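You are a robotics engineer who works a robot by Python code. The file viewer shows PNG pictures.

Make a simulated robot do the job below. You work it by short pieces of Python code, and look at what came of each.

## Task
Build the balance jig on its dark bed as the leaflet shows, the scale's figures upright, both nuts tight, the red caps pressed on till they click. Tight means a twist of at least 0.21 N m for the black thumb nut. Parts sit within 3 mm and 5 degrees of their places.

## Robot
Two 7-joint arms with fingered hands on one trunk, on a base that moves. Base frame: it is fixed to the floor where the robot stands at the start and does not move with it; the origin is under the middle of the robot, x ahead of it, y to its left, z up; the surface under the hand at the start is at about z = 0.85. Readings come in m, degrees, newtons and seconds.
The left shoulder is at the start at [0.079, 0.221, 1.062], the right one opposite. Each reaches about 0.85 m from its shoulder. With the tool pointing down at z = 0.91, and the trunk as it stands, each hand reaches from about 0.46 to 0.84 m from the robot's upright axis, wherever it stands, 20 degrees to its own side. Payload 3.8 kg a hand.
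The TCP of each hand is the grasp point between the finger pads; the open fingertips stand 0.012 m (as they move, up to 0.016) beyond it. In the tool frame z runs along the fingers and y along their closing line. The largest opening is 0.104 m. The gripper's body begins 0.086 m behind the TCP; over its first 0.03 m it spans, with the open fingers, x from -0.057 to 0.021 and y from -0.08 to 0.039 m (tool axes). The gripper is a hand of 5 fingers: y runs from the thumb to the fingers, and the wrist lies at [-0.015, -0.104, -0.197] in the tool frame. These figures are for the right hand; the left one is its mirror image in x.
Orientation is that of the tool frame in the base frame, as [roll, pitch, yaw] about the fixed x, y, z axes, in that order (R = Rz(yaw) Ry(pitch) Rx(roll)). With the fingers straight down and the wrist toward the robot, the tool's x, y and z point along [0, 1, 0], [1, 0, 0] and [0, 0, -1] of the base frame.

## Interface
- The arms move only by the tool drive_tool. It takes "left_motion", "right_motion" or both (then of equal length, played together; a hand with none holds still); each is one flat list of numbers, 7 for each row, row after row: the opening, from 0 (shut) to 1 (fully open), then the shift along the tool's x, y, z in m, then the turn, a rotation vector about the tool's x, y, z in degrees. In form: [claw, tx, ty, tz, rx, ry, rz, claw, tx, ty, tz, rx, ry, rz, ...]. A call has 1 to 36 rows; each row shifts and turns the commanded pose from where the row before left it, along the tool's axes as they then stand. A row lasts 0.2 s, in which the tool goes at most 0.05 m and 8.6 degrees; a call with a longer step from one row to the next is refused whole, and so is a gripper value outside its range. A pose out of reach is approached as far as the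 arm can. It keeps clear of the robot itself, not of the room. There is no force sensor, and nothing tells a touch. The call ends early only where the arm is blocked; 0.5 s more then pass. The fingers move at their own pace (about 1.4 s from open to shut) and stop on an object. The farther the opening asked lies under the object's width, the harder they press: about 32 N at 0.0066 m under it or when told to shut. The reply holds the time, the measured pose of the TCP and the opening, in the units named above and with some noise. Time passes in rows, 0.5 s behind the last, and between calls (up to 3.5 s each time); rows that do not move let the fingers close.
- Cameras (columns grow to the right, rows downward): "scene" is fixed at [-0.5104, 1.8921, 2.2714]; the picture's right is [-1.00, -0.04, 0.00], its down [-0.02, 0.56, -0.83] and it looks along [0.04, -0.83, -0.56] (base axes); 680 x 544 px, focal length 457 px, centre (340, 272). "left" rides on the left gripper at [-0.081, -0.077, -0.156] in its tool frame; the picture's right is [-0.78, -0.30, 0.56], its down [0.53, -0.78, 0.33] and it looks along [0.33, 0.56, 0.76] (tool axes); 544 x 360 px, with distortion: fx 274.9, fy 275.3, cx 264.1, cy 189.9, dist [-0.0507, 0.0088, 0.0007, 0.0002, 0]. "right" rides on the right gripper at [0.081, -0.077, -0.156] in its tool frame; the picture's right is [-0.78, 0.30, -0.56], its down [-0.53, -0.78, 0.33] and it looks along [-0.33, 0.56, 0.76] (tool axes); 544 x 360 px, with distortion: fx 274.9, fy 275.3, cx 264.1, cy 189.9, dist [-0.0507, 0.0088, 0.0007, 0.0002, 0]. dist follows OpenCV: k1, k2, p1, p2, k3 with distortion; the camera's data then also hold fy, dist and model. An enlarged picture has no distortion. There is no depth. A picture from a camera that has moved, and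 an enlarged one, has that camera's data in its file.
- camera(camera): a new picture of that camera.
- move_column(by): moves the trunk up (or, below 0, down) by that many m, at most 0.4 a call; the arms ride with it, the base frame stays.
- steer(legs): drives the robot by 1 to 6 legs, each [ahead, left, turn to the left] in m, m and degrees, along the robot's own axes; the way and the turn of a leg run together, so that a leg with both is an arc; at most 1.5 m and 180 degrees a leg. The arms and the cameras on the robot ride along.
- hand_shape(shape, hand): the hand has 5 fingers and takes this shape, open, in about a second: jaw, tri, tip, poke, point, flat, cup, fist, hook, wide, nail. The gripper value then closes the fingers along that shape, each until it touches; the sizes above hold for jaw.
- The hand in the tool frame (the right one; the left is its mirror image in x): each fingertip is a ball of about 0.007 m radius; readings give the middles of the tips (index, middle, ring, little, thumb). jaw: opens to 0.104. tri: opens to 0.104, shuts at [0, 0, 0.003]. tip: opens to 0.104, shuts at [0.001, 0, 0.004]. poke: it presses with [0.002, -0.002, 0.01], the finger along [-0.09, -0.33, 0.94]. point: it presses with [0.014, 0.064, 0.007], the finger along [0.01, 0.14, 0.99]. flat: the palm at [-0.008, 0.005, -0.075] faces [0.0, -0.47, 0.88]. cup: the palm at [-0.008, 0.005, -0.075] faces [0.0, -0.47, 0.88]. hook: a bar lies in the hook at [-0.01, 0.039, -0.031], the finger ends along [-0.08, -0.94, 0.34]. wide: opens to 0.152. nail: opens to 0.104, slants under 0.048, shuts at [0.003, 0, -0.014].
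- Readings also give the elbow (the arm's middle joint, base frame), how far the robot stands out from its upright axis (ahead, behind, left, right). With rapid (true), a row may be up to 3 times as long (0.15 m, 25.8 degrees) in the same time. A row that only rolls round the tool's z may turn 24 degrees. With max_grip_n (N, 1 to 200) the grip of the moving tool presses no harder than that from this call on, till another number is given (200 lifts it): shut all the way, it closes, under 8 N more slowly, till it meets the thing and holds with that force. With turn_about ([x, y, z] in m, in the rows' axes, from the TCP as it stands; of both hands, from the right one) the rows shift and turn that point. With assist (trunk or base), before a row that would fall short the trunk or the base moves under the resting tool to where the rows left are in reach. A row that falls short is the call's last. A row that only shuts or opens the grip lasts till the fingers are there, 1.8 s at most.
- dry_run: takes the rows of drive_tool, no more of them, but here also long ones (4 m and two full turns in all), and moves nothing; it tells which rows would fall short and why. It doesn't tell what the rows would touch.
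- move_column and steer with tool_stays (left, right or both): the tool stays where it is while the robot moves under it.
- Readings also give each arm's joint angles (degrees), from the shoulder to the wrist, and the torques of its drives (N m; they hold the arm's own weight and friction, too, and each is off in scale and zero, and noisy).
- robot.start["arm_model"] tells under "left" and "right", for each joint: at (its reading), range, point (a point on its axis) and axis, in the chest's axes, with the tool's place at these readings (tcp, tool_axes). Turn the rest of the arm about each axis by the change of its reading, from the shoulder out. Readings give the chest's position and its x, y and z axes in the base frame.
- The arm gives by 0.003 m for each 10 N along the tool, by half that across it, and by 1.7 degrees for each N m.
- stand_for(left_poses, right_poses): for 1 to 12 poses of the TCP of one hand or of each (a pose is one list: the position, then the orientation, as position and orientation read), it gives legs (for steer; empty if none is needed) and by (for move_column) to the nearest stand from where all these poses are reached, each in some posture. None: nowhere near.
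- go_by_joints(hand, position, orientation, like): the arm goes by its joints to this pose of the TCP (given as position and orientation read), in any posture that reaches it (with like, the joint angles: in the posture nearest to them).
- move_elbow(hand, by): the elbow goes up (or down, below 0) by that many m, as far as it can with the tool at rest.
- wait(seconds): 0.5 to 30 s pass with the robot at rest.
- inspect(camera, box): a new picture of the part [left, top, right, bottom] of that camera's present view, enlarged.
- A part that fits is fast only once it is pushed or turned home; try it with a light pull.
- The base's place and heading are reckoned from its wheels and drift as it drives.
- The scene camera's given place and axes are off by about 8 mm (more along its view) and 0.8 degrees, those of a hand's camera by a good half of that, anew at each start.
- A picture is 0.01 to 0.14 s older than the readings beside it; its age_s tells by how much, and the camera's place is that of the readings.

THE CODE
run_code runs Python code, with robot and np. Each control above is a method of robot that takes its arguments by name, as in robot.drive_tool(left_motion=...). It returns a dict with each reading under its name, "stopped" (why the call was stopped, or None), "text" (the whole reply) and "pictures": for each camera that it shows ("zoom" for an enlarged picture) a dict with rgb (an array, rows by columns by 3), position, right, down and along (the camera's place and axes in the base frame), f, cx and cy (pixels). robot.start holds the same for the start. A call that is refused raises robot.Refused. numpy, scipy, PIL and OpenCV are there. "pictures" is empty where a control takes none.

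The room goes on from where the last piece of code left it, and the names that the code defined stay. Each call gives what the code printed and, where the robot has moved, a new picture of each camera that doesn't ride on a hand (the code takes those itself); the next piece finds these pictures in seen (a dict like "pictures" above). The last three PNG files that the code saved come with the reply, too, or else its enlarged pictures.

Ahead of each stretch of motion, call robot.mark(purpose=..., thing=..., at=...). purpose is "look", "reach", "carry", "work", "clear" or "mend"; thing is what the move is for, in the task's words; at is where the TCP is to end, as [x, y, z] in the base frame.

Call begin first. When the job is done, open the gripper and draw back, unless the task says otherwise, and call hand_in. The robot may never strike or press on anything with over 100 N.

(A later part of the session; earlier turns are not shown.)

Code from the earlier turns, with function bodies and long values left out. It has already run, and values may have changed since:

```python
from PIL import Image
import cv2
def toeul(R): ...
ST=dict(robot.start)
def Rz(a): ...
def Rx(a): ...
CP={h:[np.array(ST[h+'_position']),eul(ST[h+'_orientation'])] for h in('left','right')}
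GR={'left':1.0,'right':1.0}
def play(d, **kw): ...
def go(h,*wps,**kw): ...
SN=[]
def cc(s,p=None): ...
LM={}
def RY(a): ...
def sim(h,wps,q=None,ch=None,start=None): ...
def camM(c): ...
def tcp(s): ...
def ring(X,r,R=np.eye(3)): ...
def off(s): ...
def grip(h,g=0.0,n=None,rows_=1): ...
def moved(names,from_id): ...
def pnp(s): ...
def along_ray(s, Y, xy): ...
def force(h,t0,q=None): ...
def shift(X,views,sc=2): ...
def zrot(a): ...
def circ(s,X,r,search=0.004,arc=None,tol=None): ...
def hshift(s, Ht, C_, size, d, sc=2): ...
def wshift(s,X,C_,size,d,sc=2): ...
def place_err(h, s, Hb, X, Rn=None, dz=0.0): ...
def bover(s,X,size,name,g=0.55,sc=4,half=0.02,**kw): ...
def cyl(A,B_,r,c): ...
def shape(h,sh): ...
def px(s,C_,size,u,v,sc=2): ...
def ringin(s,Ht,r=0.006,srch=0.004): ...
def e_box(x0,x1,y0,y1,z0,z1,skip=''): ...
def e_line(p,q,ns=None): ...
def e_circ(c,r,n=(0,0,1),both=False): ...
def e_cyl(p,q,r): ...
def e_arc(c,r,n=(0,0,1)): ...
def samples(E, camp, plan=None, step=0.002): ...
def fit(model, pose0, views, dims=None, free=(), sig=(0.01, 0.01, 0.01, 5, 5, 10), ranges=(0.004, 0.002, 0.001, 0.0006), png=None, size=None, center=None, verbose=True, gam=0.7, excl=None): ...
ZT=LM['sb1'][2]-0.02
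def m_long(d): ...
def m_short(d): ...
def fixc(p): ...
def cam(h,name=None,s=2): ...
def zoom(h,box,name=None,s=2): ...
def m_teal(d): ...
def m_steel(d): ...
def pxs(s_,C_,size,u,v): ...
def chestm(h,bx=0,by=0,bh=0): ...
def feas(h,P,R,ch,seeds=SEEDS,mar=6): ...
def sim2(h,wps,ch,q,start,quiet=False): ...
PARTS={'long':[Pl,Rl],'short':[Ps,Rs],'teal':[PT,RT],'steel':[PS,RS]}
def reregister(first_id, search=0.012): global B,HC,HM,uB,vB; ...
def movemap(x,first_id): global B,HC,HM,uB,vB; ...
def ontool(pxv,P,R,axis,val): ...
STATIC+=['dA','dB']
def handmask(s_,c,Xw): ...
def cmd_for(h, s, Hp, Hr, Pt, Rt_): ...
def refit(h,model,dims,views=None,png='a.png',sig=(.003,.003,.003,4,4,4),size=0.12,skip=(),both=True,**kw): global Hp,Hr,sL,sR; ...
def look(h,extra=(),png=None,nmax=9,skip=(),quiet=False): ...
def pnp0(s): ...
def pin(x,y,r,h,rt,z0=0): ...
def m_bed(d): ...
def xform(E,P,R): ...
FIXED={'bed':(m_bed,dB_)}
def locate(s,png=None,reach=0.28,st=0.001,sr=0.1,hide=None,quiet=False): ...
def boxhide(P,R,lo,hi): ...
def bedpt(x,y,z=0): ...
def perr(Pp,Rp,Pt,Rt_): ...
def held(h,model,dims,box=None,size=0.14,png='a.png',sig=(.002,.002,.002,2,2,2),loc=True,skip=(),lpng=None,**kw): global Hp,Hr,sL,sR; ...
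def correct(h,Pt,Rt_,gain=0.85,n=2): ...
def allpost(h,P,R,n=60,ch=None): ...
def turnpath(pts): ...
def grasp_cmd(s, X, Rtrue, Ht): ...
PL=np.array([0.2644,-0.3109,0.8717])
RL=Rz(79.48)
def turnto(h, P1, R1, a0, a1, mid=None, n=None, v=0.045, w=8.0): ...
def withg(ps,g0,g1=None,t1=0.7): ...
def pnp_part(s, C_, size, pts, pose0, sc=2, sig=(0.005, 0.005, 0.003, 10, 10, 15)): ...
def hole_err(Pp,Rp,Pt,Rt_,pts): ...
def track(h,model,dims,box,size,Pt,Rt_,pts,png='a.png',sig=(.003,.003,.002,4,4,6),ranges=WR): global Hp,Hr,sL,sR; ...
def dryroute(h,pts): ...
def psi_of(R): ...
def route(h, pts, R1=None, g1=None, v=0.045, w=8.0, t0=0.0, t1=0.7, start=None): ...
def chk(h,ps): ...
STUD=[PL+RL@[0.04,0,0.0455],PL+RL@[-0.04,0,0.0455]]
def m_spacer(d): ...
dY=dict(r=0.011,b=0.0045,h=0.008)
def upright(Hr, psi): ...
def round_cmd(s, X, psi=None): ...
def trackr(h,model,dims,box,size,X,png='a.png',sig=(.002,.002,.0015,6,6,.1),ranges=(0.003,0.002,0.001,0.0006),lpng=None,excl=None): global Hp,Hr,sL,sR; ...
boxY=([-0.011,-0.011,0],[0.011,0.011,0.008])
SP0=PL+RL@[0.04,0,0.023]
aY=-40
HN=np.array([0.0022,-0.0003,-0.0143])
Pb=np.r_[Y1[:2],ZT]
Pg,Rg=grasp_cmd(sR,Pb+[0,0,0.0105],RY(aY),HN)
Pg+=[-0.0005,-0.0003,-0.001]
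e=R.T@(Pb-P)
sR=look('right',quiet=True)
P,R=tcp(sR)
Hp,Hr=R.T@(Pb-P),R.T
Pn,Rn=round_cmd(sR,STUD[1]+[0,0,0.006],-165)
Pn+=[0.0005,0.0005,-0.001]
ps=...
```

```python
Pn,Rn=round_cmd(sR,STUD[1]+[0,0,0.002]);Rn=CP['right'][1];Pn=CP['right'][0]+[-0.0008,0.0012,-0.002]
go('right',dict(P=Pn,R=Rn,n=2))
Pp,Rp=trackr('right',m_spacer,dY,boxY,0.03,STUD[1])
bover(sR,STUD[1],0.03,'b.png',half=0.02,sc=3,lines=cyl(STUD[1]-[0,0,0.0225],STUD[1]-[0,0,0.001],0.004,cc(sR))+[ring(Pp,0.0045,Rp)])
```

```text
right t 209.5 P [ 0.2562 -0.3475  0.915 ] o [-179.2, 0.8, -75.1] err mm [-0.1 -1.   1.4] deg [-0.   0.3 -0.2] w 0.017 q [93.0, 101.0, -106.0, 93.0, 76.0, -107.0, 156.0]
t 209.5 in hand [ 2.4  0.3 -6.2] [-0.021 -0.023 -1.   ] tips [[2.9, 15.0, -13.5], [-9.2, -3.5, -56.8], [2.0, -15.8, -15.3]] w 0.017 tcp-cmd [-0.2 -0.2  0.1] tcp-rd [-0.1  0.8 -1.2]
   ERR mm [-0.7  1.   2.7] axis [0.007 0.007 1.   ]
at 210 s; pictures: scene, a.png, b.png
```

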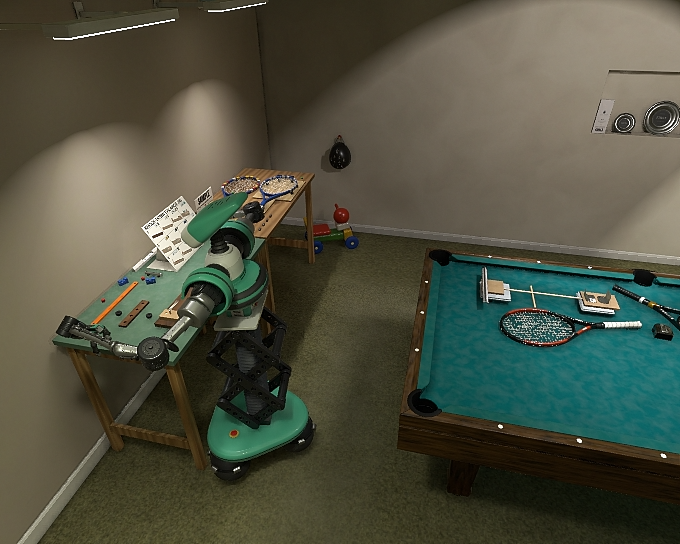

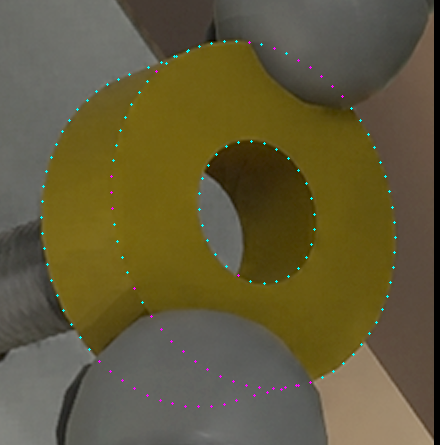

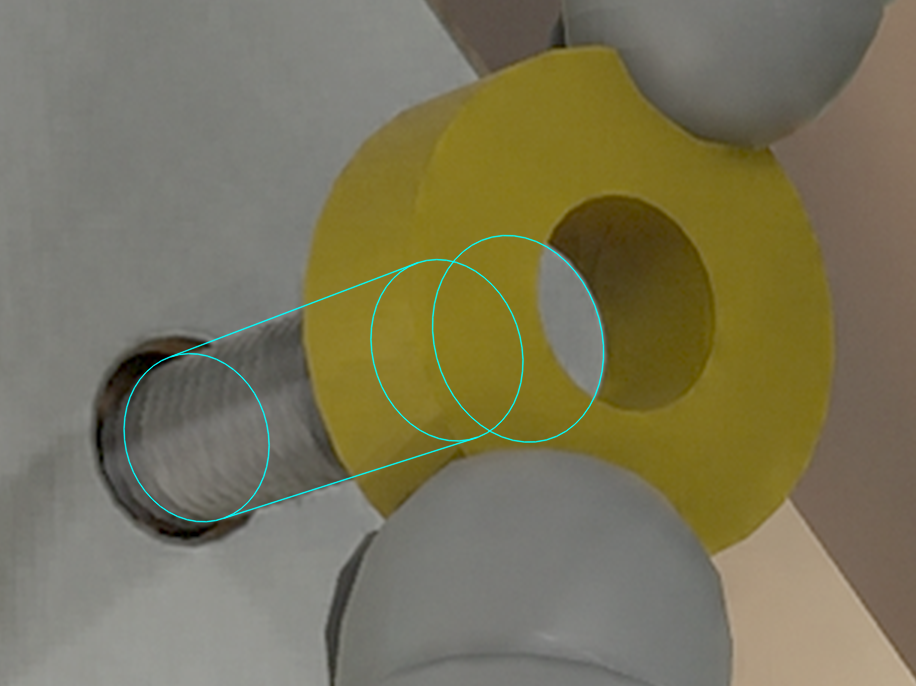

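```python
go('right',dict(d=[0.0004,-0.0006,-0.001],n=1),dict(d=[0,0,-0.007],n=2))
Pp,Rp=trackr('right',m_spacer,dY,boxY,0.03,STUD[1],png='a0.png')
e=Pp-STUD[1]
if e[2]<-0.0035 and Rp[2,2]>0.99:
    go('right',dict(d=[-e[0]*0.6,-e[1]*0.6,-0.0208-e[2]],n=3))
    Pp,Rp=trackr('right',m_spacer,dY,boxY,0.03,STUD[1])
```

```text
right t 210.7 P [ 0.2559 -0.3478  0.9063] o [-179.1, 0.8, -75.1] err mm [-0.8 -0.7  0.7] deg [-0.   0.2 -0.2] w 0.017 q [92.0, 101.0, -106.0, 92.0, 76.0, -106.0, 157.0]
t 210.7 in hand [ 2.4  0.3 -6.2] [-0.02  -0.024 -1.   ] tips [[2.9, 15.0, -13.5], [-9.2, -3.5, -56.8], [2.0, -15.8, -15.3]] w 0.017 tcp-cmd [-0.6  0.3  0. ] tcp-rd [ 0.3  1.  -0.6]
   ERR mm [-0.7  1.  -5.4] axis [0.007 0.008 1.   ]
right t 211.6 P [ 0.2565 -0.3485  0.8924] o [-179.2, 0.9, -75.1] err mm [-0.6 -0.8  2.1] deg [ 0.   0.3 -0.2] w 0.017 q [91.0, 100.0, -108.0, 91.0, 77.0, -103.0, 157.0]
t 211.6 in hand [ 2.4  0.3 -6.2] [-0.018 -0.027 -0.999] tips [[2.9, 15.0, -13.5], [-9.2, -3.5, -56.8], [2.0, -15.8, -15.3]] w 0.017 tcp-cmd [-1.3 -0.   1.5] tcp-rd [-0.7  0.8 -0.6]
   ERR mm [ -1.    0.  -19.3] axis [0.012 0.006 1.   ]
at 212 s; pictures: scene, a0.png, a.png
```

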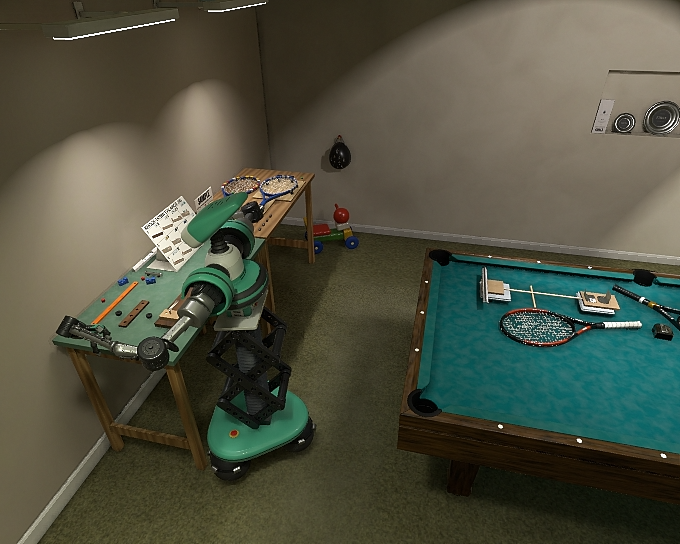

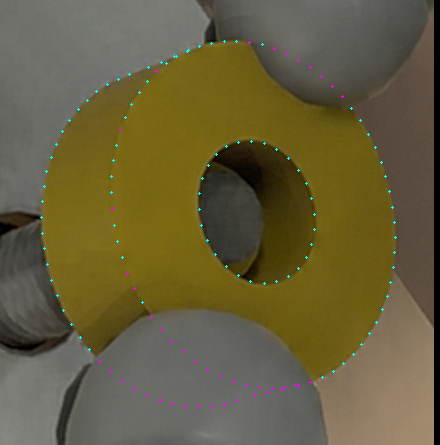

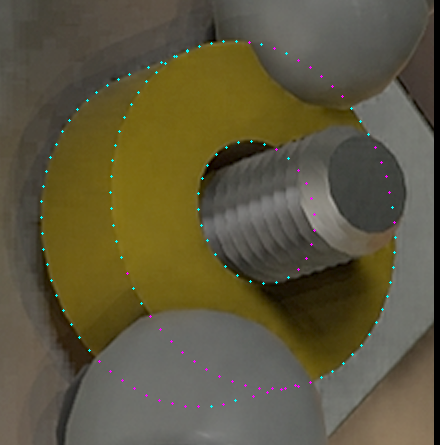

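```python
robot.mark(purpose='clear',thing='yellow spacer',at=[0.265,-0.335,0.975])
P0=CP['right'][0].copy()
go('right',dict(P=P0-[0,0,0.0015],g=0.30,jump=True,n=2),dict(P=P0+[0,0,0.02],n=1),dict(P=P0+[0.0,0.003,0.055],R=RY(-165),n=1),dict(P=P0+[0.012,0.016,0.088],R=RY(-157),n=1))
sR=look('right',quiet=True);locate(sR)
SP1=PL+RL@[-0.04,0,0.023]
Pp,Rp,_=fit(m_spacer,(SP1,np.eye(3)),[sR],dY,sig=(.001,.001,.002,3,3,.1),png='a.png',excl=handmask,size=0.04,ranges=(0.002,0.001,0.0006));print((Pp-SP1)*1000)
N1=LM['n1'].copy();n1P=np.r_[N1[:2],0.8645];n0H=STUD[0]+[0,0,0.002]
for a0,a1 in((10,100),(30,120)):
    pts=[(CP['right'][0],-157),([0.40,-0.22,0.985],-110),([0.50,0.02,0.98],-45),(n1P+[0,0,0.07],a0),(n1P,a0),(n1P+[0,0,0.09],a0),([0.42,-0.05,0.97],(a0+a1)/2),(n0H+[0,0,0.05],a1),(n0H,a1),(n0H,-50)]
    ps=dryroute('right',pts)
q=sim('right',[(p,r) for p,r,g in ps])
```

```text
right t 213.9 P [ 0.2679 -0.3311  0.9799] o [179.8, 0.0, -66.9] err mm [-1.2  0.6  1.6] deg [-0.1  0.2  0.1] w 0.0309 q [84.0, 104.0, -88.0, 102.0, 74.0, -115.0, 152.0]
  located: tcp [ 0.2675 -0.3294  0.98  ] shift [ 0.1 -3.6 -2.5] -cmd [-1.6  2.2  1.7] deg [-0.13  0.03 -0.14] 4 tiles
fit P [ 0.2566 -0.3498  0.8942] rpy [0.13 0.05 0.  ] moved mm [-0.5  0.5 -0.5] deg [ 0.1  0.  -0. ] sd [0.21 0.06 0.4 ] [0.39 0.38 0.06] {}
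[-0.5198  0.4732 -0.511 ]
22 every row is in reach
right 
23 every row is in reach
right 
[ 0.3346 -0.2758  0.9816] q [74.0, 96.0, -78.0, 109.0, 69.0, -113.0, 144.0] err 0.0000 worst 0.0002 elbow [ 0.07 -0.24  1.22]
[ 0.4   -0.22   0.985] q [75.0, 88.0, -76.0, 114.0, 60.0, -112.0, 132.0] err 0.0000 worst 0.0000 elbow [ 0.11 -0.23  1.21]
[ 0.4333 -0.14    0.9833] q [75.0, 81.0, -76.0, 122.0, 55.0, -110.0, 124.0] err 0.0000 worst 0.0000 elbow [ 0.15 -0.23  1.2 ]
[ 0.4667 -0.06    0.9817] q [76.0, 72.0, -78.0, 125.0, 50.0, -106.0, 114.0] err 0.0000 worst 0.0000 elbow [ 0.19 -0.21  1.19]
[0.5  0.02 0.98] q [78.0, 63.0, -79.0, 124.0, 46.0, -100.0, 102.0] err 0.0000 worst 0.0000 elbow [ 0.23 -0.19  1.18]
[0.503  0.0819 0.9648] q [77.0, 61.0, -82.0, 127.0, 42.0, -87.0, 87.0] err 0.0000 worst 0.0000 elbow [ 0.24 -0.18  1.17]
[0.506  0.1439 0.9497] q [77.0, 57.0, -84.0, 125.0, 43.0, -72.0, 68.0] err 0.0000 worst 0.0000 elbow [ 0.25 -0.17  1.16]
[0.5089 0.2058 0.9345] q [77.0, 51.0, -86.0, 118.0, 51.0, -58.0, 45.0] err 0.0001 worst 0.0001 elbow [ 0.27 -0.15  1.16]
[0.5089 0.2058 0.8645] q [71.0, 49.0, -90.0, 113.0, 42.0, -52.0, 48.0] err 0.0000 worst 0.0000 elbow [ 0.27 -0.14  1.13]
[0.5089 0.2058 0.9545] q [79.0, 51.0, -85.0, 119.0, 54.0, -60.0, 45.0] err 0.0000 worst 0.0000 elbow [ 0.27 -0.15  1.17]
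[0.4793 0.1205 0.9597] q [80.0, 70.0, -85.0, 123.0, 75.0, -49.0, 11.0] err 0.0000 worst 0.0000 elbow [ 0.2  -0.21  1.19]
[0.4496 0.0353 0.9648] q [79.0, 85.0, -84.0, 120.0, 103.0, -50.0, -32.0] err 0.0001 worst 0.0001 elbow [ 0.13 -0.23  1.2 ]
[ 0.42 -0.05  0.97] q [79.0, 92.0, -83.0, 112.0, 121.0, -63.0, -66.0] err 0.0001 worst 0.0001 elbow [ 0.09 -0.24  1.22]
[ 0.3706 -0.1239  0.9697] q [78.0, 99.0, -84.0, 105.0, 127.0, -78.0, -91.0] err 0.0000 worst 0.0001 elbow [ 0.06 -0.24  1.22]
[ 0.3211 -0.1977  0.9695] q [78.0, 102.0, -85.0, 96.0, 127.0, -93.0, -113.0] err 0.0000 worst 0.0000 elbow [ 0.04 -0.23  1.23]
[ 0.2717 -0.2716  0.9692] q [77.0, 103.0, -85.0, 87.0, 120.0, -106.0, -136.0] err 0.0000 worst 0.0000 elbow [ 0.04 -0.23  1.23]
[ 0.2717 -0.2716  0.9192] q [74.0, 101.0, -91.0, 85.0, 120.0, -98.0, -140.0] err 0.0001 worst 0.0001 elbow [ 0.05 -0.23  1.22]
[ 0.2717 -0.2716  0.9192] q [75.0, 107.0, -94.0, 86.0, 131.0, -86.0, -122.0] err 0.0000 worst 0.0000 elbow [ 0.02 -0.23  1.23]
[ 0.2717 -0.2716  0.9192] q [75.0, 116.0, -96.0, 93.0, 138.0, -70.0, -104.0] err 0.0000 worst 0.0000 elbow [-0.02 -0.22  1.25]
[ 0.2717 -0.2716  0.9192] q [73.0, 125.0, -98.0, 103.0, 139.0, -50.0, -84.0] err 0.0000 worst 0.0000 elbow [-0.06 -0.2   1.27]
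[ 0.2717 -0.2716  0.9192] q [62.0, 132.0, -96.0, 115.0, 137.0, -25.0, -58.0] err 0.0001 worst 0.0001 elbow [-0.07 -0.18  1.3 ]
[ 0.2717 -0.2716  0.9192] q [28.0, 135.0, -82.0, 126.0, 142.0, 6.0, -28.0] err 0.0000 worst 0.0000 elbow [ 0.   -0.17  1.39]
[ 0.2717 -0.2716  0.9192] q [-9.0, 145.0, -62.0, 133.0, 162.0, 26.0, 0.0] err 0.0029 worst 0.0029 elbow [ 0.14 -0.13  1.43]
at 214 s; pictures: scene, a.png
```

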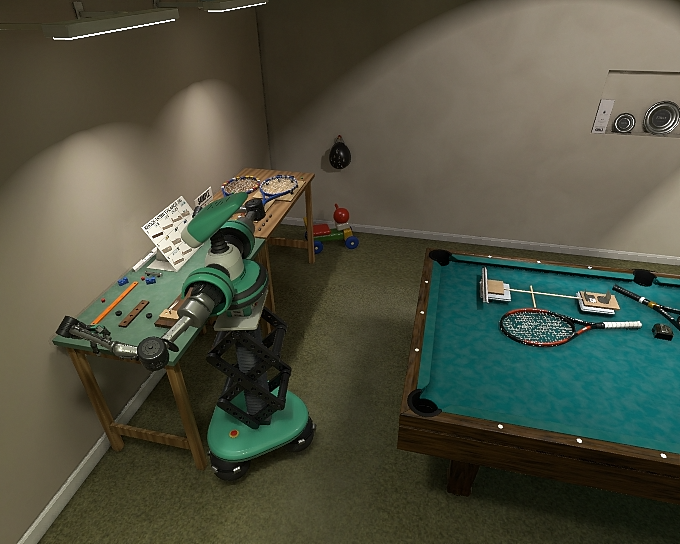

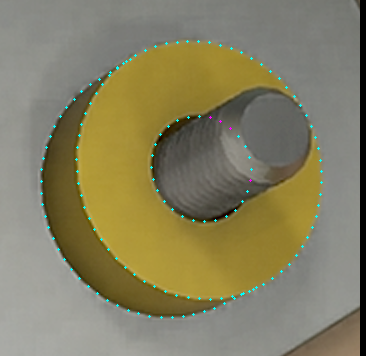

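```python
def m_nut(d):
    E=[];a=np.radians(np.arange(11)*36+18);V=np.stack([np.cos(a),np.sin(a),0*a],1)*d['r']/np.cos(np.radians(18));z=np.array([0,0,1.])
    for i in range(10):
        n=(V[i]+V[i+1]);n/=np.linalg.norm(n);n0=Rz(-36)@n
        E+=[('l',V[i]+z*d['h'],V[i+1]+z*d['h'],[z]),('l',V[i]+z*d['z0'],V[i+1]+z*d['z0'],[n]),('l',V[i]+z*d['z0'],V[i]+z*d['h'],[n,n0])]
    return E+e_circ([0,0,d['h']],d['b'])
dN=dict(r=0.0142,h=0.0172,z0=0.003,b=0.0045)
robot.mark(purpose='reach',thing='black thumb nut',at=n1P.round(3).tolist())
shape('right','tri')
aN=15;Ph=np.r_[N1[:2],0.896]
ps=route('right',[([0.40,-0.22,0.985],-112),([0.495,0.02,0.975],-45),(Ph+[0,-0.01,0.035],aN-4),(Ph,aN)],R1=RY(aN)@Rx(-1.5),g1=0.36,t1=0.5)
if chk('right',ps): play({'right':ps})
sR=look('right',extra=['n1'],png='o.png');locate(sR,'l.png')
best=[]
for a in(0,12,24):
    Pp,Rp,d_=fit(m_nut,(np.r_[N1[:2],ZT],Rz(a)),[sR],dN,free=('r','h','z0','b'),sig=(.002,.002,.0001,.1,.1,15),png='a%d.png'%a,excl=handmask,size=0.04,ranges=(0.003,0.002,0.001,0.0006),gam=0.45);best.append((Pp,Rp,d_))
Image.fromarray(np.hstack([cv2.resize(np.array(Image.open('a%d.png'%a)),(450,450)) for a in(0,12,24)])).save('a.png')
bover(sR,N1,0.04,'b.png',g=0.4,half=0.03,sc=2)
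```

```text
[[0.0087, 0.058, 0.0029], [-0.0088, 0.0537, 0.0054], [-0.0254, -0.0075, -0.0551], [-0.0359, -0.0078, -0.0616], [0.001, -0.0588, 0.0013]] 0.0994
23 rows: every row is in reach
right 
right t 219.9 P [0.5123 0.2042 0.8972] o [178.6, 0.1, 104.9] err mm [ 3.4 -1.6  1.2] deg [-0.1  0.1 -0.1] w 0.0366 q [80.0, 47.0, -96.0, 118.0, 37.0, -63.0, 70.0]
snap 156 right used {'n1': 0.05, 'sc1': 0.1, 'c4': 0.09, 'c1': 0.08} not [] 
   tcp [0.5121 0.2063 0.8974] -cmd mm [3.2 0.5 1.4] deg [-0.12  0.16  0.06] -rd [-0.2  2.1  0.2]
  located: tcp [0.5125 0.2067 0.8975] shift [0.4 0.5 0.1] -cmd [3.5 0.9 1.5] deg [-0.11  0.15  0.07] 2 tiles
fit P [0.5096 0.206  0.8497] rpy [0.   0.01 6.25] moved mm [0.7 0.2 0. ] deg [0.  0.  6.3] sd [0.76 0.43 0.06] [0.06 0.06 0.39] {'r': np.float64(14.0), 'h': np.float64(17.2), 'z0': np.float64(4.7), 'b': np.float64(4.5)}
fit P [0.5097 0.2061 0.8497] rpy [0.01 0.01 6.57] moved mm [0.7 0.3 0. ] deg [ 0.   0.  -5.4] sd [0.76 0.43 0.06] [0.06 0.06 0.39] {'r': np.float64(14.1), 'h': np.float64(17.2), 'z0': np.float64(4.9), 'b': np.float64(4.5)}
fit P [0.5096 0.206  0.8497] rpy [ 0.01  0.   42.25] moved mm [0.7 0.2 0. ] deg [ 0.   0.  18.2] sd [0.76 0.43 0.06] [0.06 0.06 0.38] {'r': np.float64(14.0), 'h': np.float64(17.2), 'z0': np.float64(4.7), 'b': np.float64(4.5)}
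at 220 s; pictures: scene, a24.png, a.png, b.png
```

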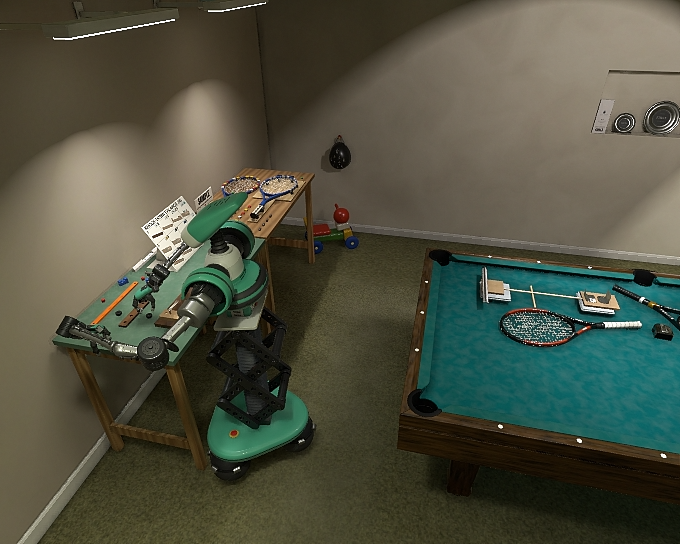

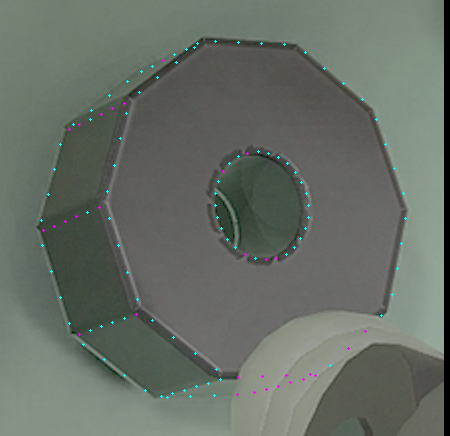

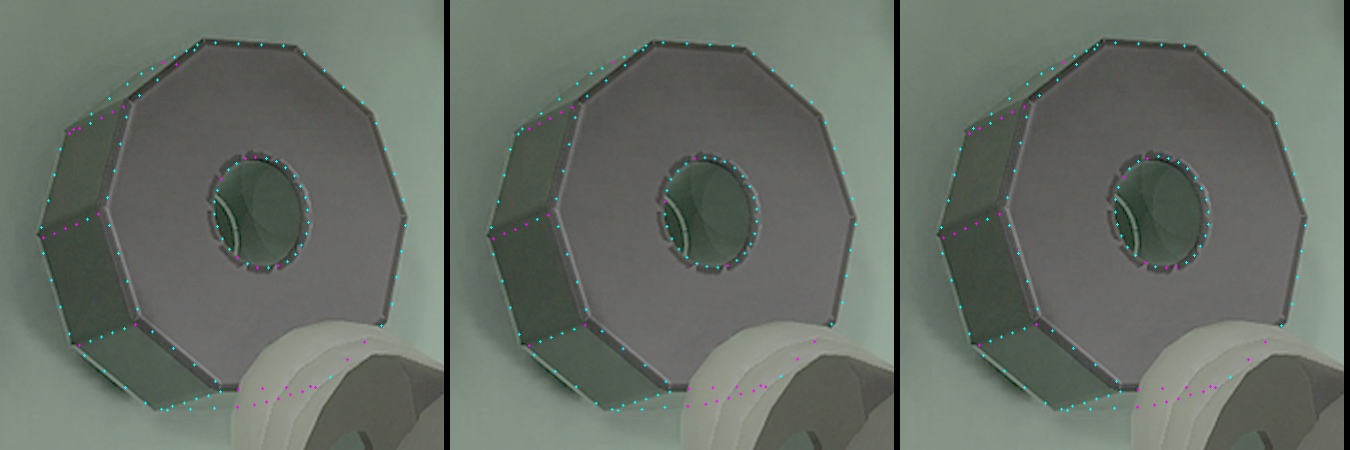

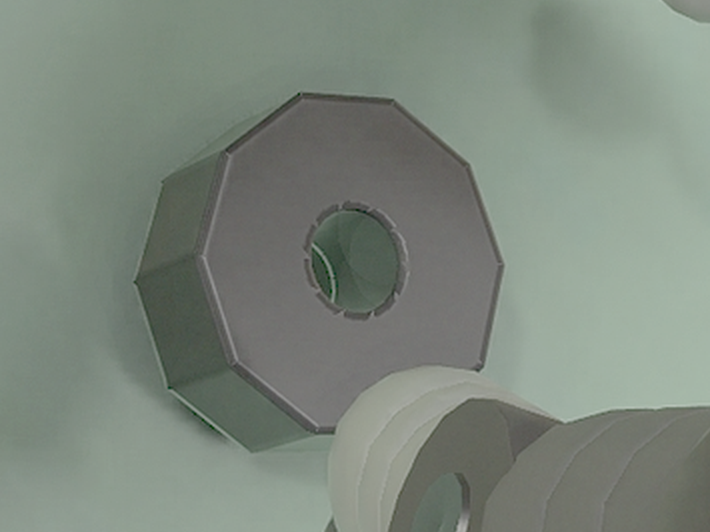

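```python
dN=dict(r=0.0141,h=0.0172,z0=0.0048,b=0.0045);Pb,Rb=best[0][0].copy(),Rz(6.3);aN=6.3;HT=np.array([0,0.0006,0.0035])
Pg,Rg=grasp_cmd(sR,Pb+[0,0,0.0112],RY(aN)@Rx(-1.5),HT);Pg+=[0.0005,0,0];print(Pg)
go('right',dict(P=Pg+[0,0,0.012],R=Rg,g=0.33,n=2),dict(P=Pg,n=2))
sR=look('right',extra=['n1'],quiet=True);P,R=tcp(sR);e=R.T@(Pb+[0,0,0.0112]-P)-HT;print('nut off the grip centre',(e*1000).round(1))
if np.linalg.norm(e[:2])>0.0015 or abs(e[2])>0.0012: go('right',dict(d=R@e*0.7,n=1))
grip('right',0.17,10,rows_=2);STATIC.remove('n1')
robot.mark(purpose='carry',thing='black thumb nut',at=n0H.round(3).tolist())
sR=look('right',quiet=True);P,R=tcp(sR);Hp,Hr=R.T@(Pb-P),R.T@Rb
go('right',dict(d=[0,0,0.02],n=2))
Pp,Rp=held('right',m_nut,dN,size=0.04,loc=False,sig=(.002,.002,.002,6,6,8),ranges=(0.003,0.002,0.001,0.0006),gam=0.45)
print((Hp*1000).round(1),(Hr[:,2]).round(3),toeul(Hr),ST['right_fingertips'],ST['right_width'])
```

```text
[0.5059 0.205  0.8629]
right t 221.2 P [0.5054 0.2049 0.8645] o [178.3, 0.0, 96.1] err mm [-0.5 -0.1  1.6] deg [-0.1 -0.  -0.1] w 0.0344 q [74.0, 44.0, -97.0, 116.0, 29.0, -68.0, 81.0]
nut off the grip centre [-0.4  3.4 -0.6]
right t 221.7 P [0.5085 0.2048 0.8641] o [178.3, 0.0, 96.1] err mm [ 0.3 -0.2  0.8] deg [-0.1 -0.  -0.1] w 0.0344 q [74.0, 44.0, -96.0, 116.0, 29.0, -68.0, 80.0]
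right t 223.2 P [0.5084 0.205  0.8643] o [178.3, 0.0, 96.1] err mm [0.2 0.  1. ] deg [-0.1 -0.  -0.1] w 0.0255 q [74.0, 44.0, -96.0, 116.0, 29.0, -68.0, 80.0]
right t 224.0 P [0.5093 0.2042 0.8862] o [178.3, 0.0, 96.1] err mm [ 1.1 -0.8  2.9] deg [-0.1 -0.  -0.1] w 0.0241 q [76.0, 44.0, -95.0, 118.0, 32.0, -70.0, 79.0]
snap 159 right used {'n2': 0.08, 'sc1': 0.03} not [] 
   tcp [0.5079 0.2063 0.8839] -cmd mm [-0.4  1.3  0.6] deg [ 0.02 -0.01 -0.08] -rd [-1.4  2.1 -2.3]
fit P [0.5094 0.2052 0.8707] rpy [-0.09  0.46  6.49] moved mm [ 0.1 -1.1  0.8] deg [-0.2  0.4  0.2] sd [0.37 0.22 0.44] [0.38 0.49 0.42] {}
[-1.3  1.  13.2] [ 0.003  0.037 -0.999] [179.8352  -2.143   89.6591] [[0.0099, 0.0178, 0.0039], [-0.009, 0.0191, 0.0028], [-0.0246, -0.0048, -0.0653], [-0.0372, -0.0051, -0.0704], [-0.0001, -0.0191, 0.0028]] 0.0241
at 224 s; pictures: scene, a.png
```

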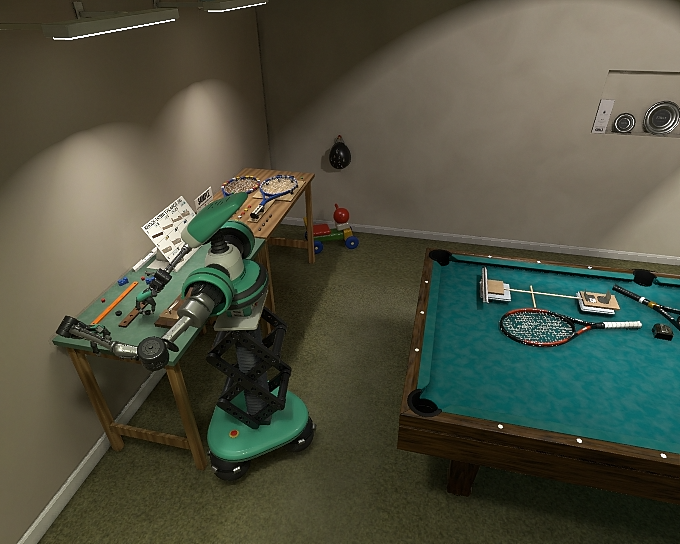

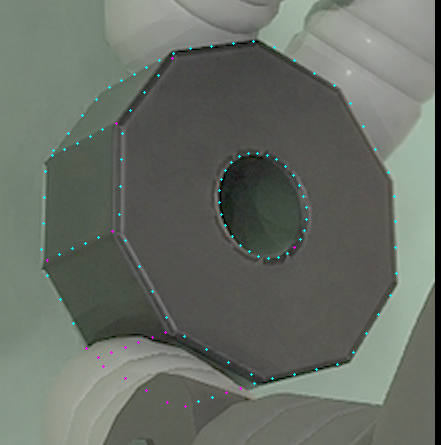

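```python
boxN=([-0.015,-0.015,0],[0.015,0.015,0.0172])
FIXED['sp0']=(m_spacer,dY);PARTS['sp0']=[SP0+[0.0002,0,0],np.eye(3)];FIXED['sp1']=(m_spacer,dY);PARTS['sp1']=[SP1+[-0.0003,0.0003,0],np.eye(3)]
aS=108
Pn,Rn=round_cmd(sR,STUD[0]+[0,0,0.006],aS);Pn+=[0.001,0,-0.001];print(Pn)
ps=route('right',[(CP['right'][0]+[-0.002,-0.004,0.035],aN+5),([0.485,0.11,0.965],28),([0.40,-0.08,0.975],68),(Pn+[0.012,0.012,0.036],aS-3),(Pn,aS)],R1=Rn,v=0.042)
if chk('right',ps): play({'right':ps})
NS=(.0015,.0015,.001,4,4,6)
Pp,Rp=trackr('right',m_nut,dN,boxN,0.04,STUD[0],lpng='l.png',sig=NS)
```

```text
[ 0.2723 -0.2747  0.9348]
16 rows: every row is in reach
right 
right t 227.8 P [ 0.2739 -0.2733  0.9364] o [178.1, -0.2, -162.2] err mm [1.6 1.4 1.6] deg [-0.2 -0.  -0.3] w 0.0237 q [87.0, 103.0, -99.0, 82.0, 124.0, -100.0, -130.0]
t 227.8 in hand [-1.2  0.5 13.3] [-0.006  0.028 -1.   ] tips [[9.9, 17.8, 3.9], [-9.0, 19.1, 2.8], [-0.1, -19.1, 2.8]] w 0.0237 tcp-cmd [2.  1.1 1.4] tcp-rd [ 0.4 -0.3 -0.2]
   ERR mm [ 3.4 -0.7  5.7] axis [ 0.013 -0.006  1.   ]
at 228 s; pictures: scene, l.png, a.png
```

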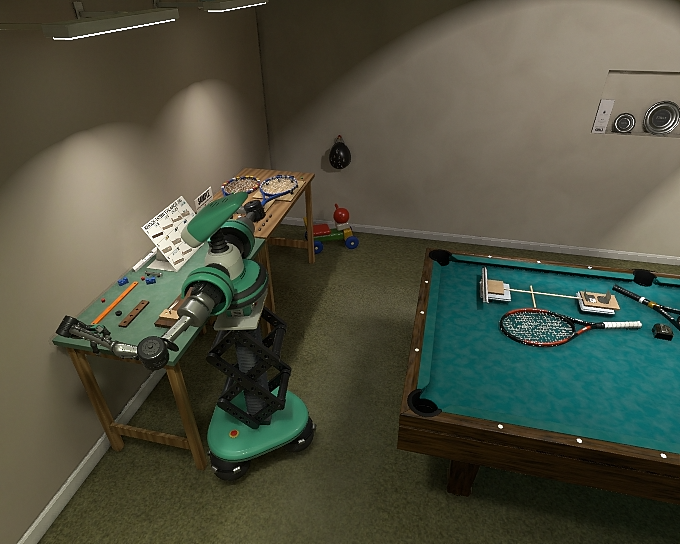

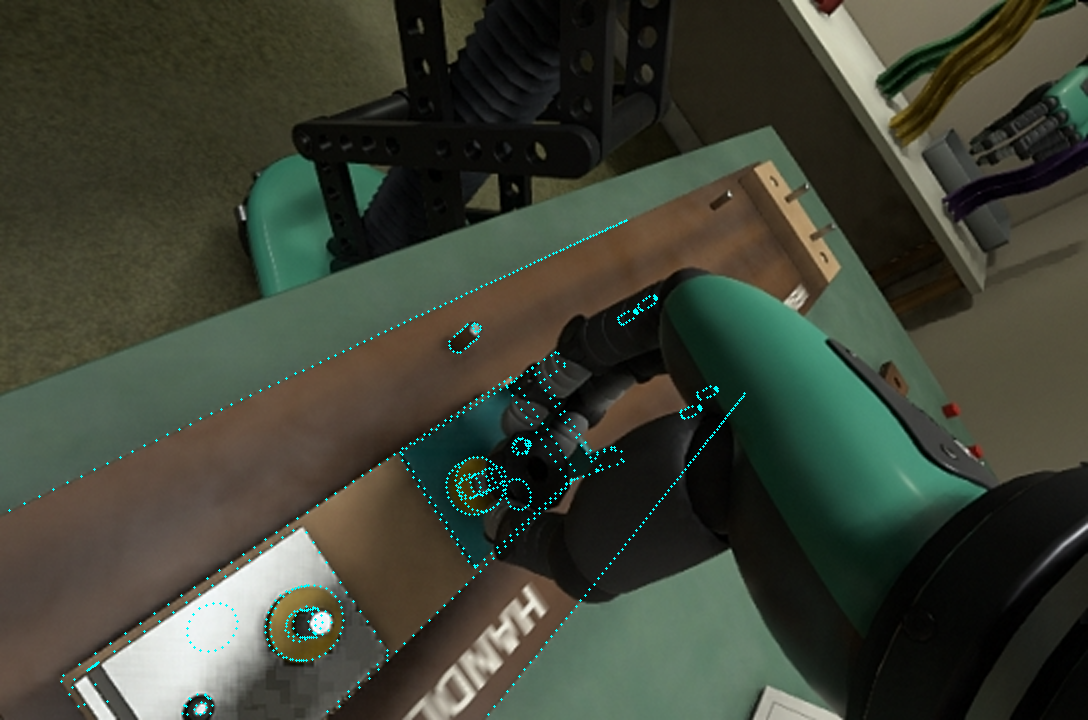

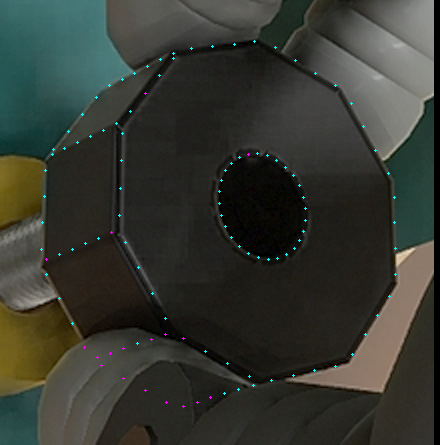

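```python
Pn,Rn=round_cmd(sR,STUD[0]+[0,0,0.0025]);Pn=CP['right'][0]+(Pn-CP['right'][0])*[0.8,0.8,1]
go('right',dict(P=Pn,R=CP['right'][1],n=2))
Pp,Rp=trackr('right',m_nut,dN,boxN,0.04,STUD[0],sig=NS)
```

```text
right t 228.4 P [ 0.2682 -0.2738  0.935 ] o [178.0, -0.3, -162.2] err mm [-1.3  0.3  3.4] deg [-0.2  0.1 -0.3] w 0.0237 q [87.0, 103.0, -100.0, 83.0, 123.0, -100.0, -130.0]
t 228.4 in hand [-1.   0.2 13. ] [-0.005  0.041 -0.999] tips [[9.9, 17.8, 3.9], [-9.0, 19.1, 2.8], [-0.1, -19.1, 2.8]] w 0.0237 tcp-cmd [0.5 0.6 2.2] tcp-rd [ 1.8  0.3 -1.3]
   ERR mm [-1.1 -1.   3.6] axis [0.01  0.008 1.   ]
at 228 s; pictures: scene, a.png
```

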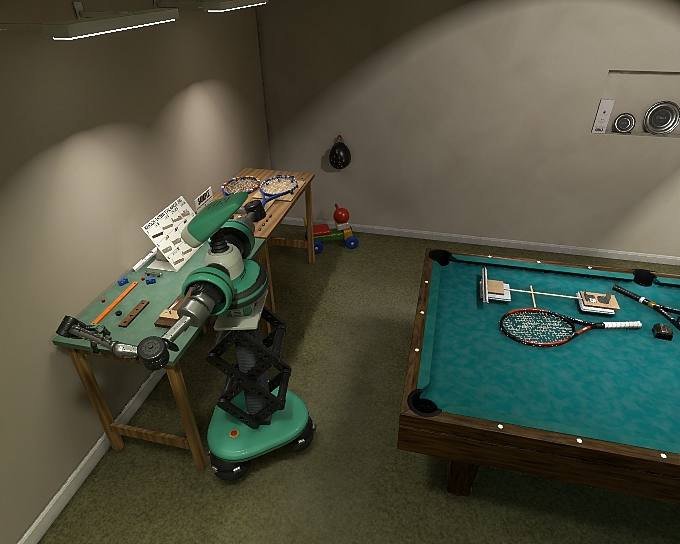

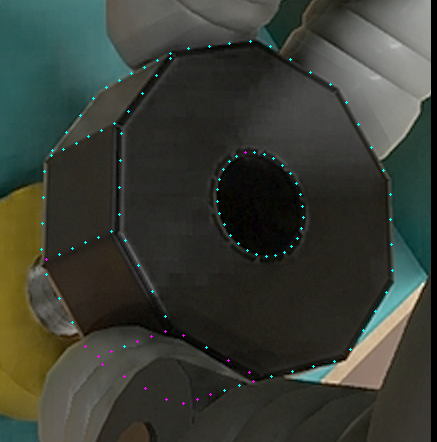

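```python
go('right',dict(d=[0.0007,0.0007,-0.002],n=2))
Pp,Rp=trackr('right',m_nut,dN,boxN,0.04,STUD[0],sig=NS)
e=Pp-STUD[0];t0=np.array(ST['right_joint torques'])
if np.linalg.norm(e[:2])<0.0009:
    go('right',dict(d=[-e[0]*0.5,-e[1]*0.5,-0.004-e[2]],n=2));print('force',force('right',t0).round(1))
    Pp,Rp=trackr('right',m_nut,dN,boxN,0.04,STUD[0],sig=NS)
```

```text
right t 229.1 P [ 0.2686 -0.2756  0.9313] o [178.0, -0.3, -162.2] err mm [-1.6 -2.2  1.7] deg [-0.2  0.1 -0.3] w 0.0237 q [87.0, 103.0, -100.0, 83.0, 124.0, -99.0, -131.0]
t 229.1 in hand [-0.7 -0.1 12.6] [-0.01   0.043 -0.999] tips [[9.9, 17.8, 3.9], [-9.0, 19.1, 2.8], [-0.1, -19.1, 2.8]] w 0.0237 tcp-cmd [-0.6 -0.1  1.6] tcp-rd [ 1.   2.1 -0.2]
   ERR mm [-1.7 -1.4  1.4] axis [0.015 0.011 1.   ]
at 229 s; pictures: scene, a.png
```

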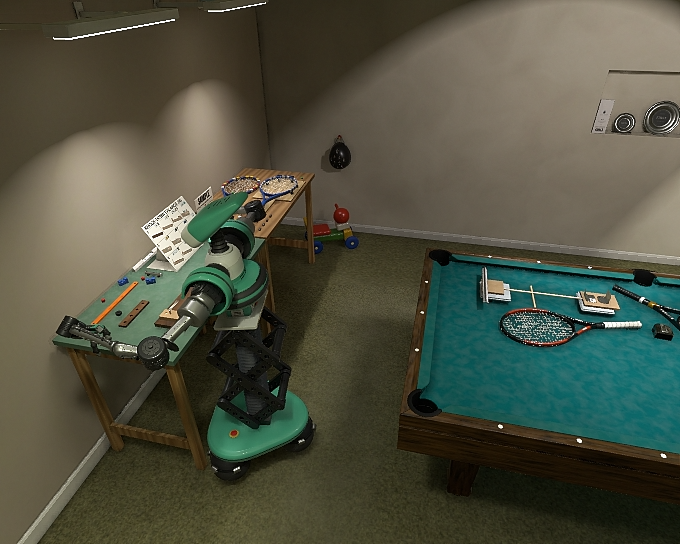

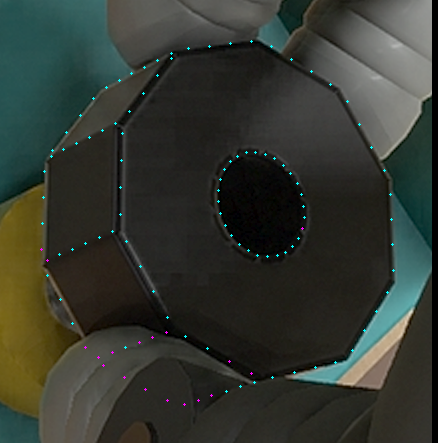

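```python
go('right',dict(d=[0.0014,0.0010,0.0],n=2))
Hp=np.array([-0.0011,0.0004,0.0134]);NS=(.0015,.0015,.0003,3,3,6)
Pp,Rp=trackr('right',m_nut,dN,boxN,0.04,STUD[0],sig=NS)
e=Pp-STUD[0];t0=np.array(ST['right_joint torques'])
if np.linalg.norm(e[:2])<0.0009:
    go('right',dict(d=[-e[0]*0.5,-e[1]*0.5,-0.004-e[2]],n=2));print('force',force('right',t0).round(1))
    Pp,Rp=trackr('right',m_nut,dN,boxN,0.04,STUD[0],sig=(.0015,.0015,.001,3,3,6))
```

```text
right t 229.6 P [ 0.2706 -0.2735  0.931 ] o [178.0, -0.3, -162.2] err mm [-1.  -1.1  1.4] deg [-0.2  0.1 -0.3] w 0.0237 q [87.0, 103.0, -100.0, 83.0, 124.0, -99.0, -131.0]
t 229.6 in hand [-1.1  0.6 13.4] [-0.011  0.03  -0.999] tips [[9.9, 17.8, 3.9], [-9.0, 19.1, 2.8], [-0.1, -19.1, 2.8]] w 0.0237 tcp-cmd [-0.9 -0.2  0.2] tcp-rd [ 0.   0.9 -1.2]
   ERR mm [-0.5  0.3 -0.7] axis [ 0.019 -0.     1.   ]
right t 230.3 P [ 0.2709 -0.2741  0.9277] o [178.0, -0.3, -162.2] err mm [-0.9 -1.6  1.4] deg [-0.2  0.1 -0.3] w 0.0239 q [86.0, 103.0, -100.0, 82.0, 124.0, -98.0, -131.0]
force [ 0.1 -0.2  0.3]
t 230.3 in hand [-0.8  0.1 12.8] [-0.009  0.035 -0.999] tips [[9.9, 17.8, 3.9], [-9.0, 19.1, 2.8], [-0.1, -19.1, 2.8]] w 0.0239 tcp-cmd [-1.   0.4  0.8] tcp-rd [-0.1  2.  -0.7]
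   ERR mm [-0.4  0.3 -3. ] axis [0.016 0.004 1.   ]
at 230 s; pictures: scene, a.png
```

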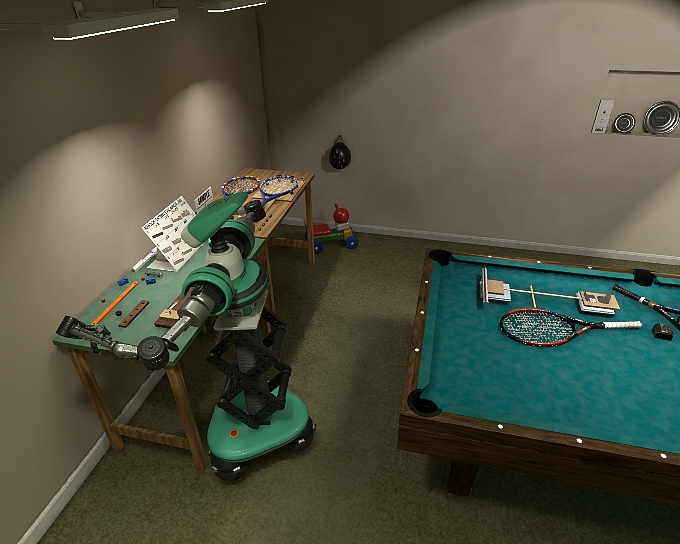

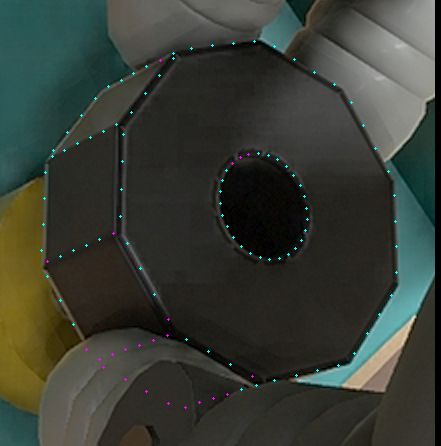

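```python
for i in range(3):
    go('right',dict(d=[0.0001,0,-0.004],n=1));f=force('right',t0);print('force',f.round(1))
    z0=Pp[2];Pp,Rp=trackr('right',m_nut,dN,boxN,0.04,STUD[0],sig=(.0015,.0015,.001,3,3,6))
    if z0-Pp[2]<0.0022 or abs(f[2])>4: break
```

```text
right t 230.8 P [ 0.2711 -0.2744  0.9232] o [178.0, -0.3, -162.2] err mm [-0.8 -1.9  0.9] deg [-0.2  0.1 -0.3] w 0.0224 q [86.0, 102.0, -101.0, 82.0, 124.0, -98.0, -131.0]
force [-0.1 -0.3  0.7]
t 230.8 in hand [-0.6 -0.3 12.7] [-0.02   0.043 -0.999] tips [[7.7, 16.6, 3.6], [-7.8, 18.8, 4.3], [-0.1, -19.1, 2.8]] w 0.0224 tcp-cmd [-1.   0.3  1.5] tcp-rd [-0.2  2.2  0.5]
   ERR mm [-0.4 -0.3 -6.2] axis [0.024 0.014 1.   ]
right t 231.4 P [ 0.2712 -0.2724  0.9201] o [178.1, -0.4, -162.2] err mm [-0.8  0.1  1.8] deg [-0.3  0.2 -0.3] w 0.0223 q [86.0, 102.0, -101.0, 82.0, 124.0, -98.0, -132.0]
force [-1.1  1.1 -4.9]
t 231.4 in hand [-0.9 -0.6 12.2] [-0.011  0.045 -0.999] tips [[7.7, 16.6, 3.6], [-7.8, 18.8, 4.3], [-0.1, -19.1, 2.8]] w 0.0223 tcp-cmd [-1.5  0.2  2.2] tcp-rd [-0.7  0.1  0.4]
   ERR mm [-0.4 -0.6 -8.9] axis [0.014 0.015 1.   ]
at 231 s; pictures: scene, a.png
```

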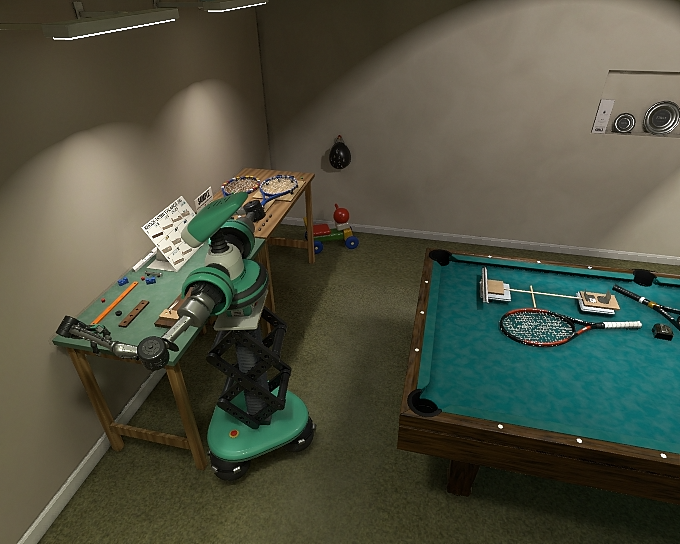

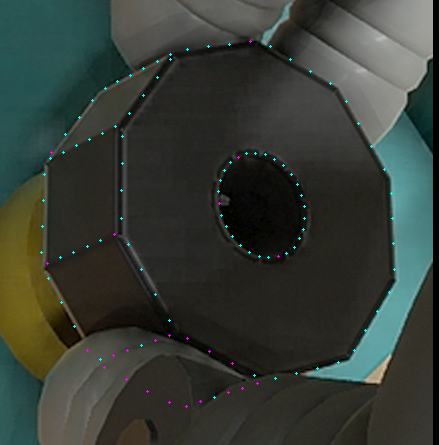

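```python
def spin(h,A,da,dz=0.0,w=8.4,g=None,start=None):
    # poses that turn the commanded pose by da about the upright axis through A
    P0,R0=start or CP[h];n=int(np.ceil(abs(da)/w));g=GR[h] if g is None else g;A=np.r_[A[:2],0]
    return [(A+Rz(da*t)@(P0-A)+[0,0,dz*t],Rz(da*t)@R0,g) for t in np.arange(1,n+1)/n]
robot.mark(purpose='work',thing='black thumb nut',at=[*STUD[0][:2].round(3).tolist(),0.92])
A0=CP['right'][0]+CP['right'][1]@np.array([-0.0005,0.0,0.0132])+[-0.0008,0.0,0]
yaw0=toeul(Rp)[2];z0=Pp[2];print(A0-STUD[0],yaw0,z0,ST['right_joint torques'])
ps=spin('right',A0,-117,-0.0005)
if chk('right',ps): play({'right':ps})
Pp,Rp=trackr('right',m_nut,dN,boxN,0.04,STUD[0],sig=(.0015,.0015,.001,3,3,8))
print('turned',(toeul(Rp)[2]-yaw0+180)%360-180,'sank',(z0-Pp[2])*1000,ST['right_joint torques'])
```

```text
[-0.0002 -0.0004 -0.0121] 109.51535279486136 0.9082653849076807 [0.54, 1.86, 6.45, -0.5, 0.27, -0.27, -0.18]
14 rows: every row is in reach
right 
right t 234.6 P [ 0.2711 -0.2721  0.9198] o [177.9, -0.1, 81.1] err mm [0.4 0.  2. ] deg [-0.1  0.   0. ] w 0.0237 q [57.0, 135.0, -95.0, 122.0, 124.0, -12.0, -32.0]
t 234.6 in hand [-1.1 -0.5 12. ] [-0.012  0.05  -0.999] tips [[7.7, 16.6, 3.6], [-8.6, 18.5, 4.3], [-0.1, -19.1, 2.8]] w 0.0237 tcp-cmd [0.4 1.9 2.4] tcp-rd [0.  1.8 0.4]
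   ERR mm [-0.8  0.2 -9. ] axis [ 0.011 -0.017  1.   ]
turned -114.16367950256775 sank 0.048011409509829406 [-2.12, 8.7, 6.96, -1.55, 0.12, 0.38, -0.16]
at 235 s; pictures: scene, a.png
```

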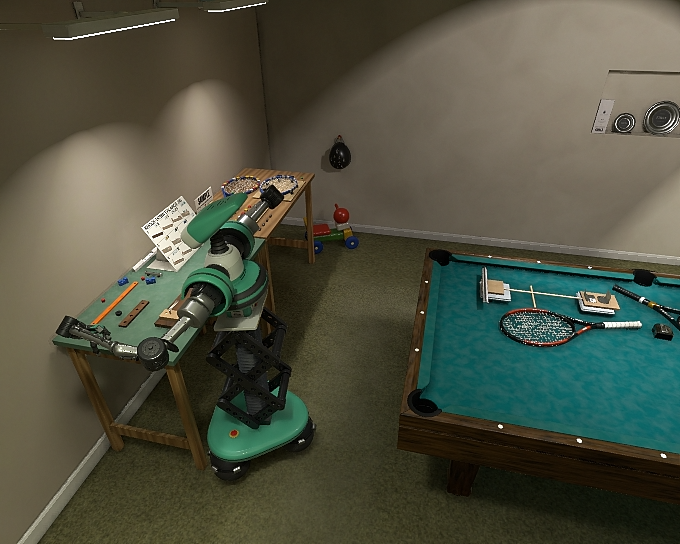

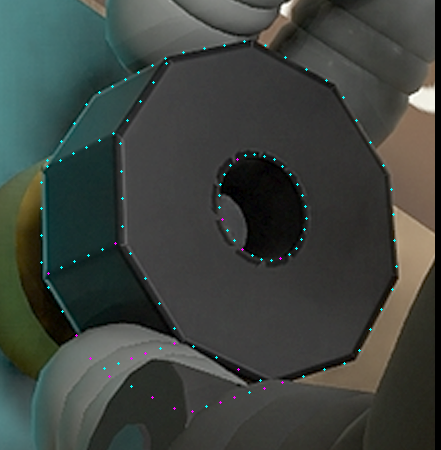

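```python
def nutfit(s,k,z,yaw,png=None,sxy=0.00003,syaw=8):
    Pp,Rp,_=fit(m_nut,(np.r_[STUD[k][:2],z],Rz(yaw)),[s],dN,sig=(sxy,sxy,.002,.05,.05,syaw),ranges=(0.002,0.001,0.0006),png=png,excl=handmask,size=0.04,verbose=False,gam=0.45)
    return Pp[2],toeul(Rp)[2]
ims=[]
for s,yw in((SN[-2],yaw0),(SN[-1],yaw0-114)):
    z,y=nutfit(s,0,0.9075,yw,'t.png');print(s['id'],'gap mm',round((z-0.9027)*1000,2),'yaw',round(y,1))
    X=np.r_[STUD[0][:2],z+0.0172]
    ims.append(cv2.resize(bover(s,X,0.04,None,g=0.4,half=0.012,sc=4,lines=[ring(X,0.0045),ring(STUD[0],0.0033)]),(640,480)))
Image.fromarray(np.hstack(ims)).save('a.png')
bover(sR,np.r_[STUD[0][:2],0.905],0.04,'b.png',g=0.4,half=0.025,sc=3,lines=[ring(np.r_[STUD[0][:2],0.9027],0.011)])
```

```text
166 gap mm 5.09 yaw 109.2
167 gap mm 5.07 yaw -2.7
at 235 s; pictures: t.png, a.png, b.png
```

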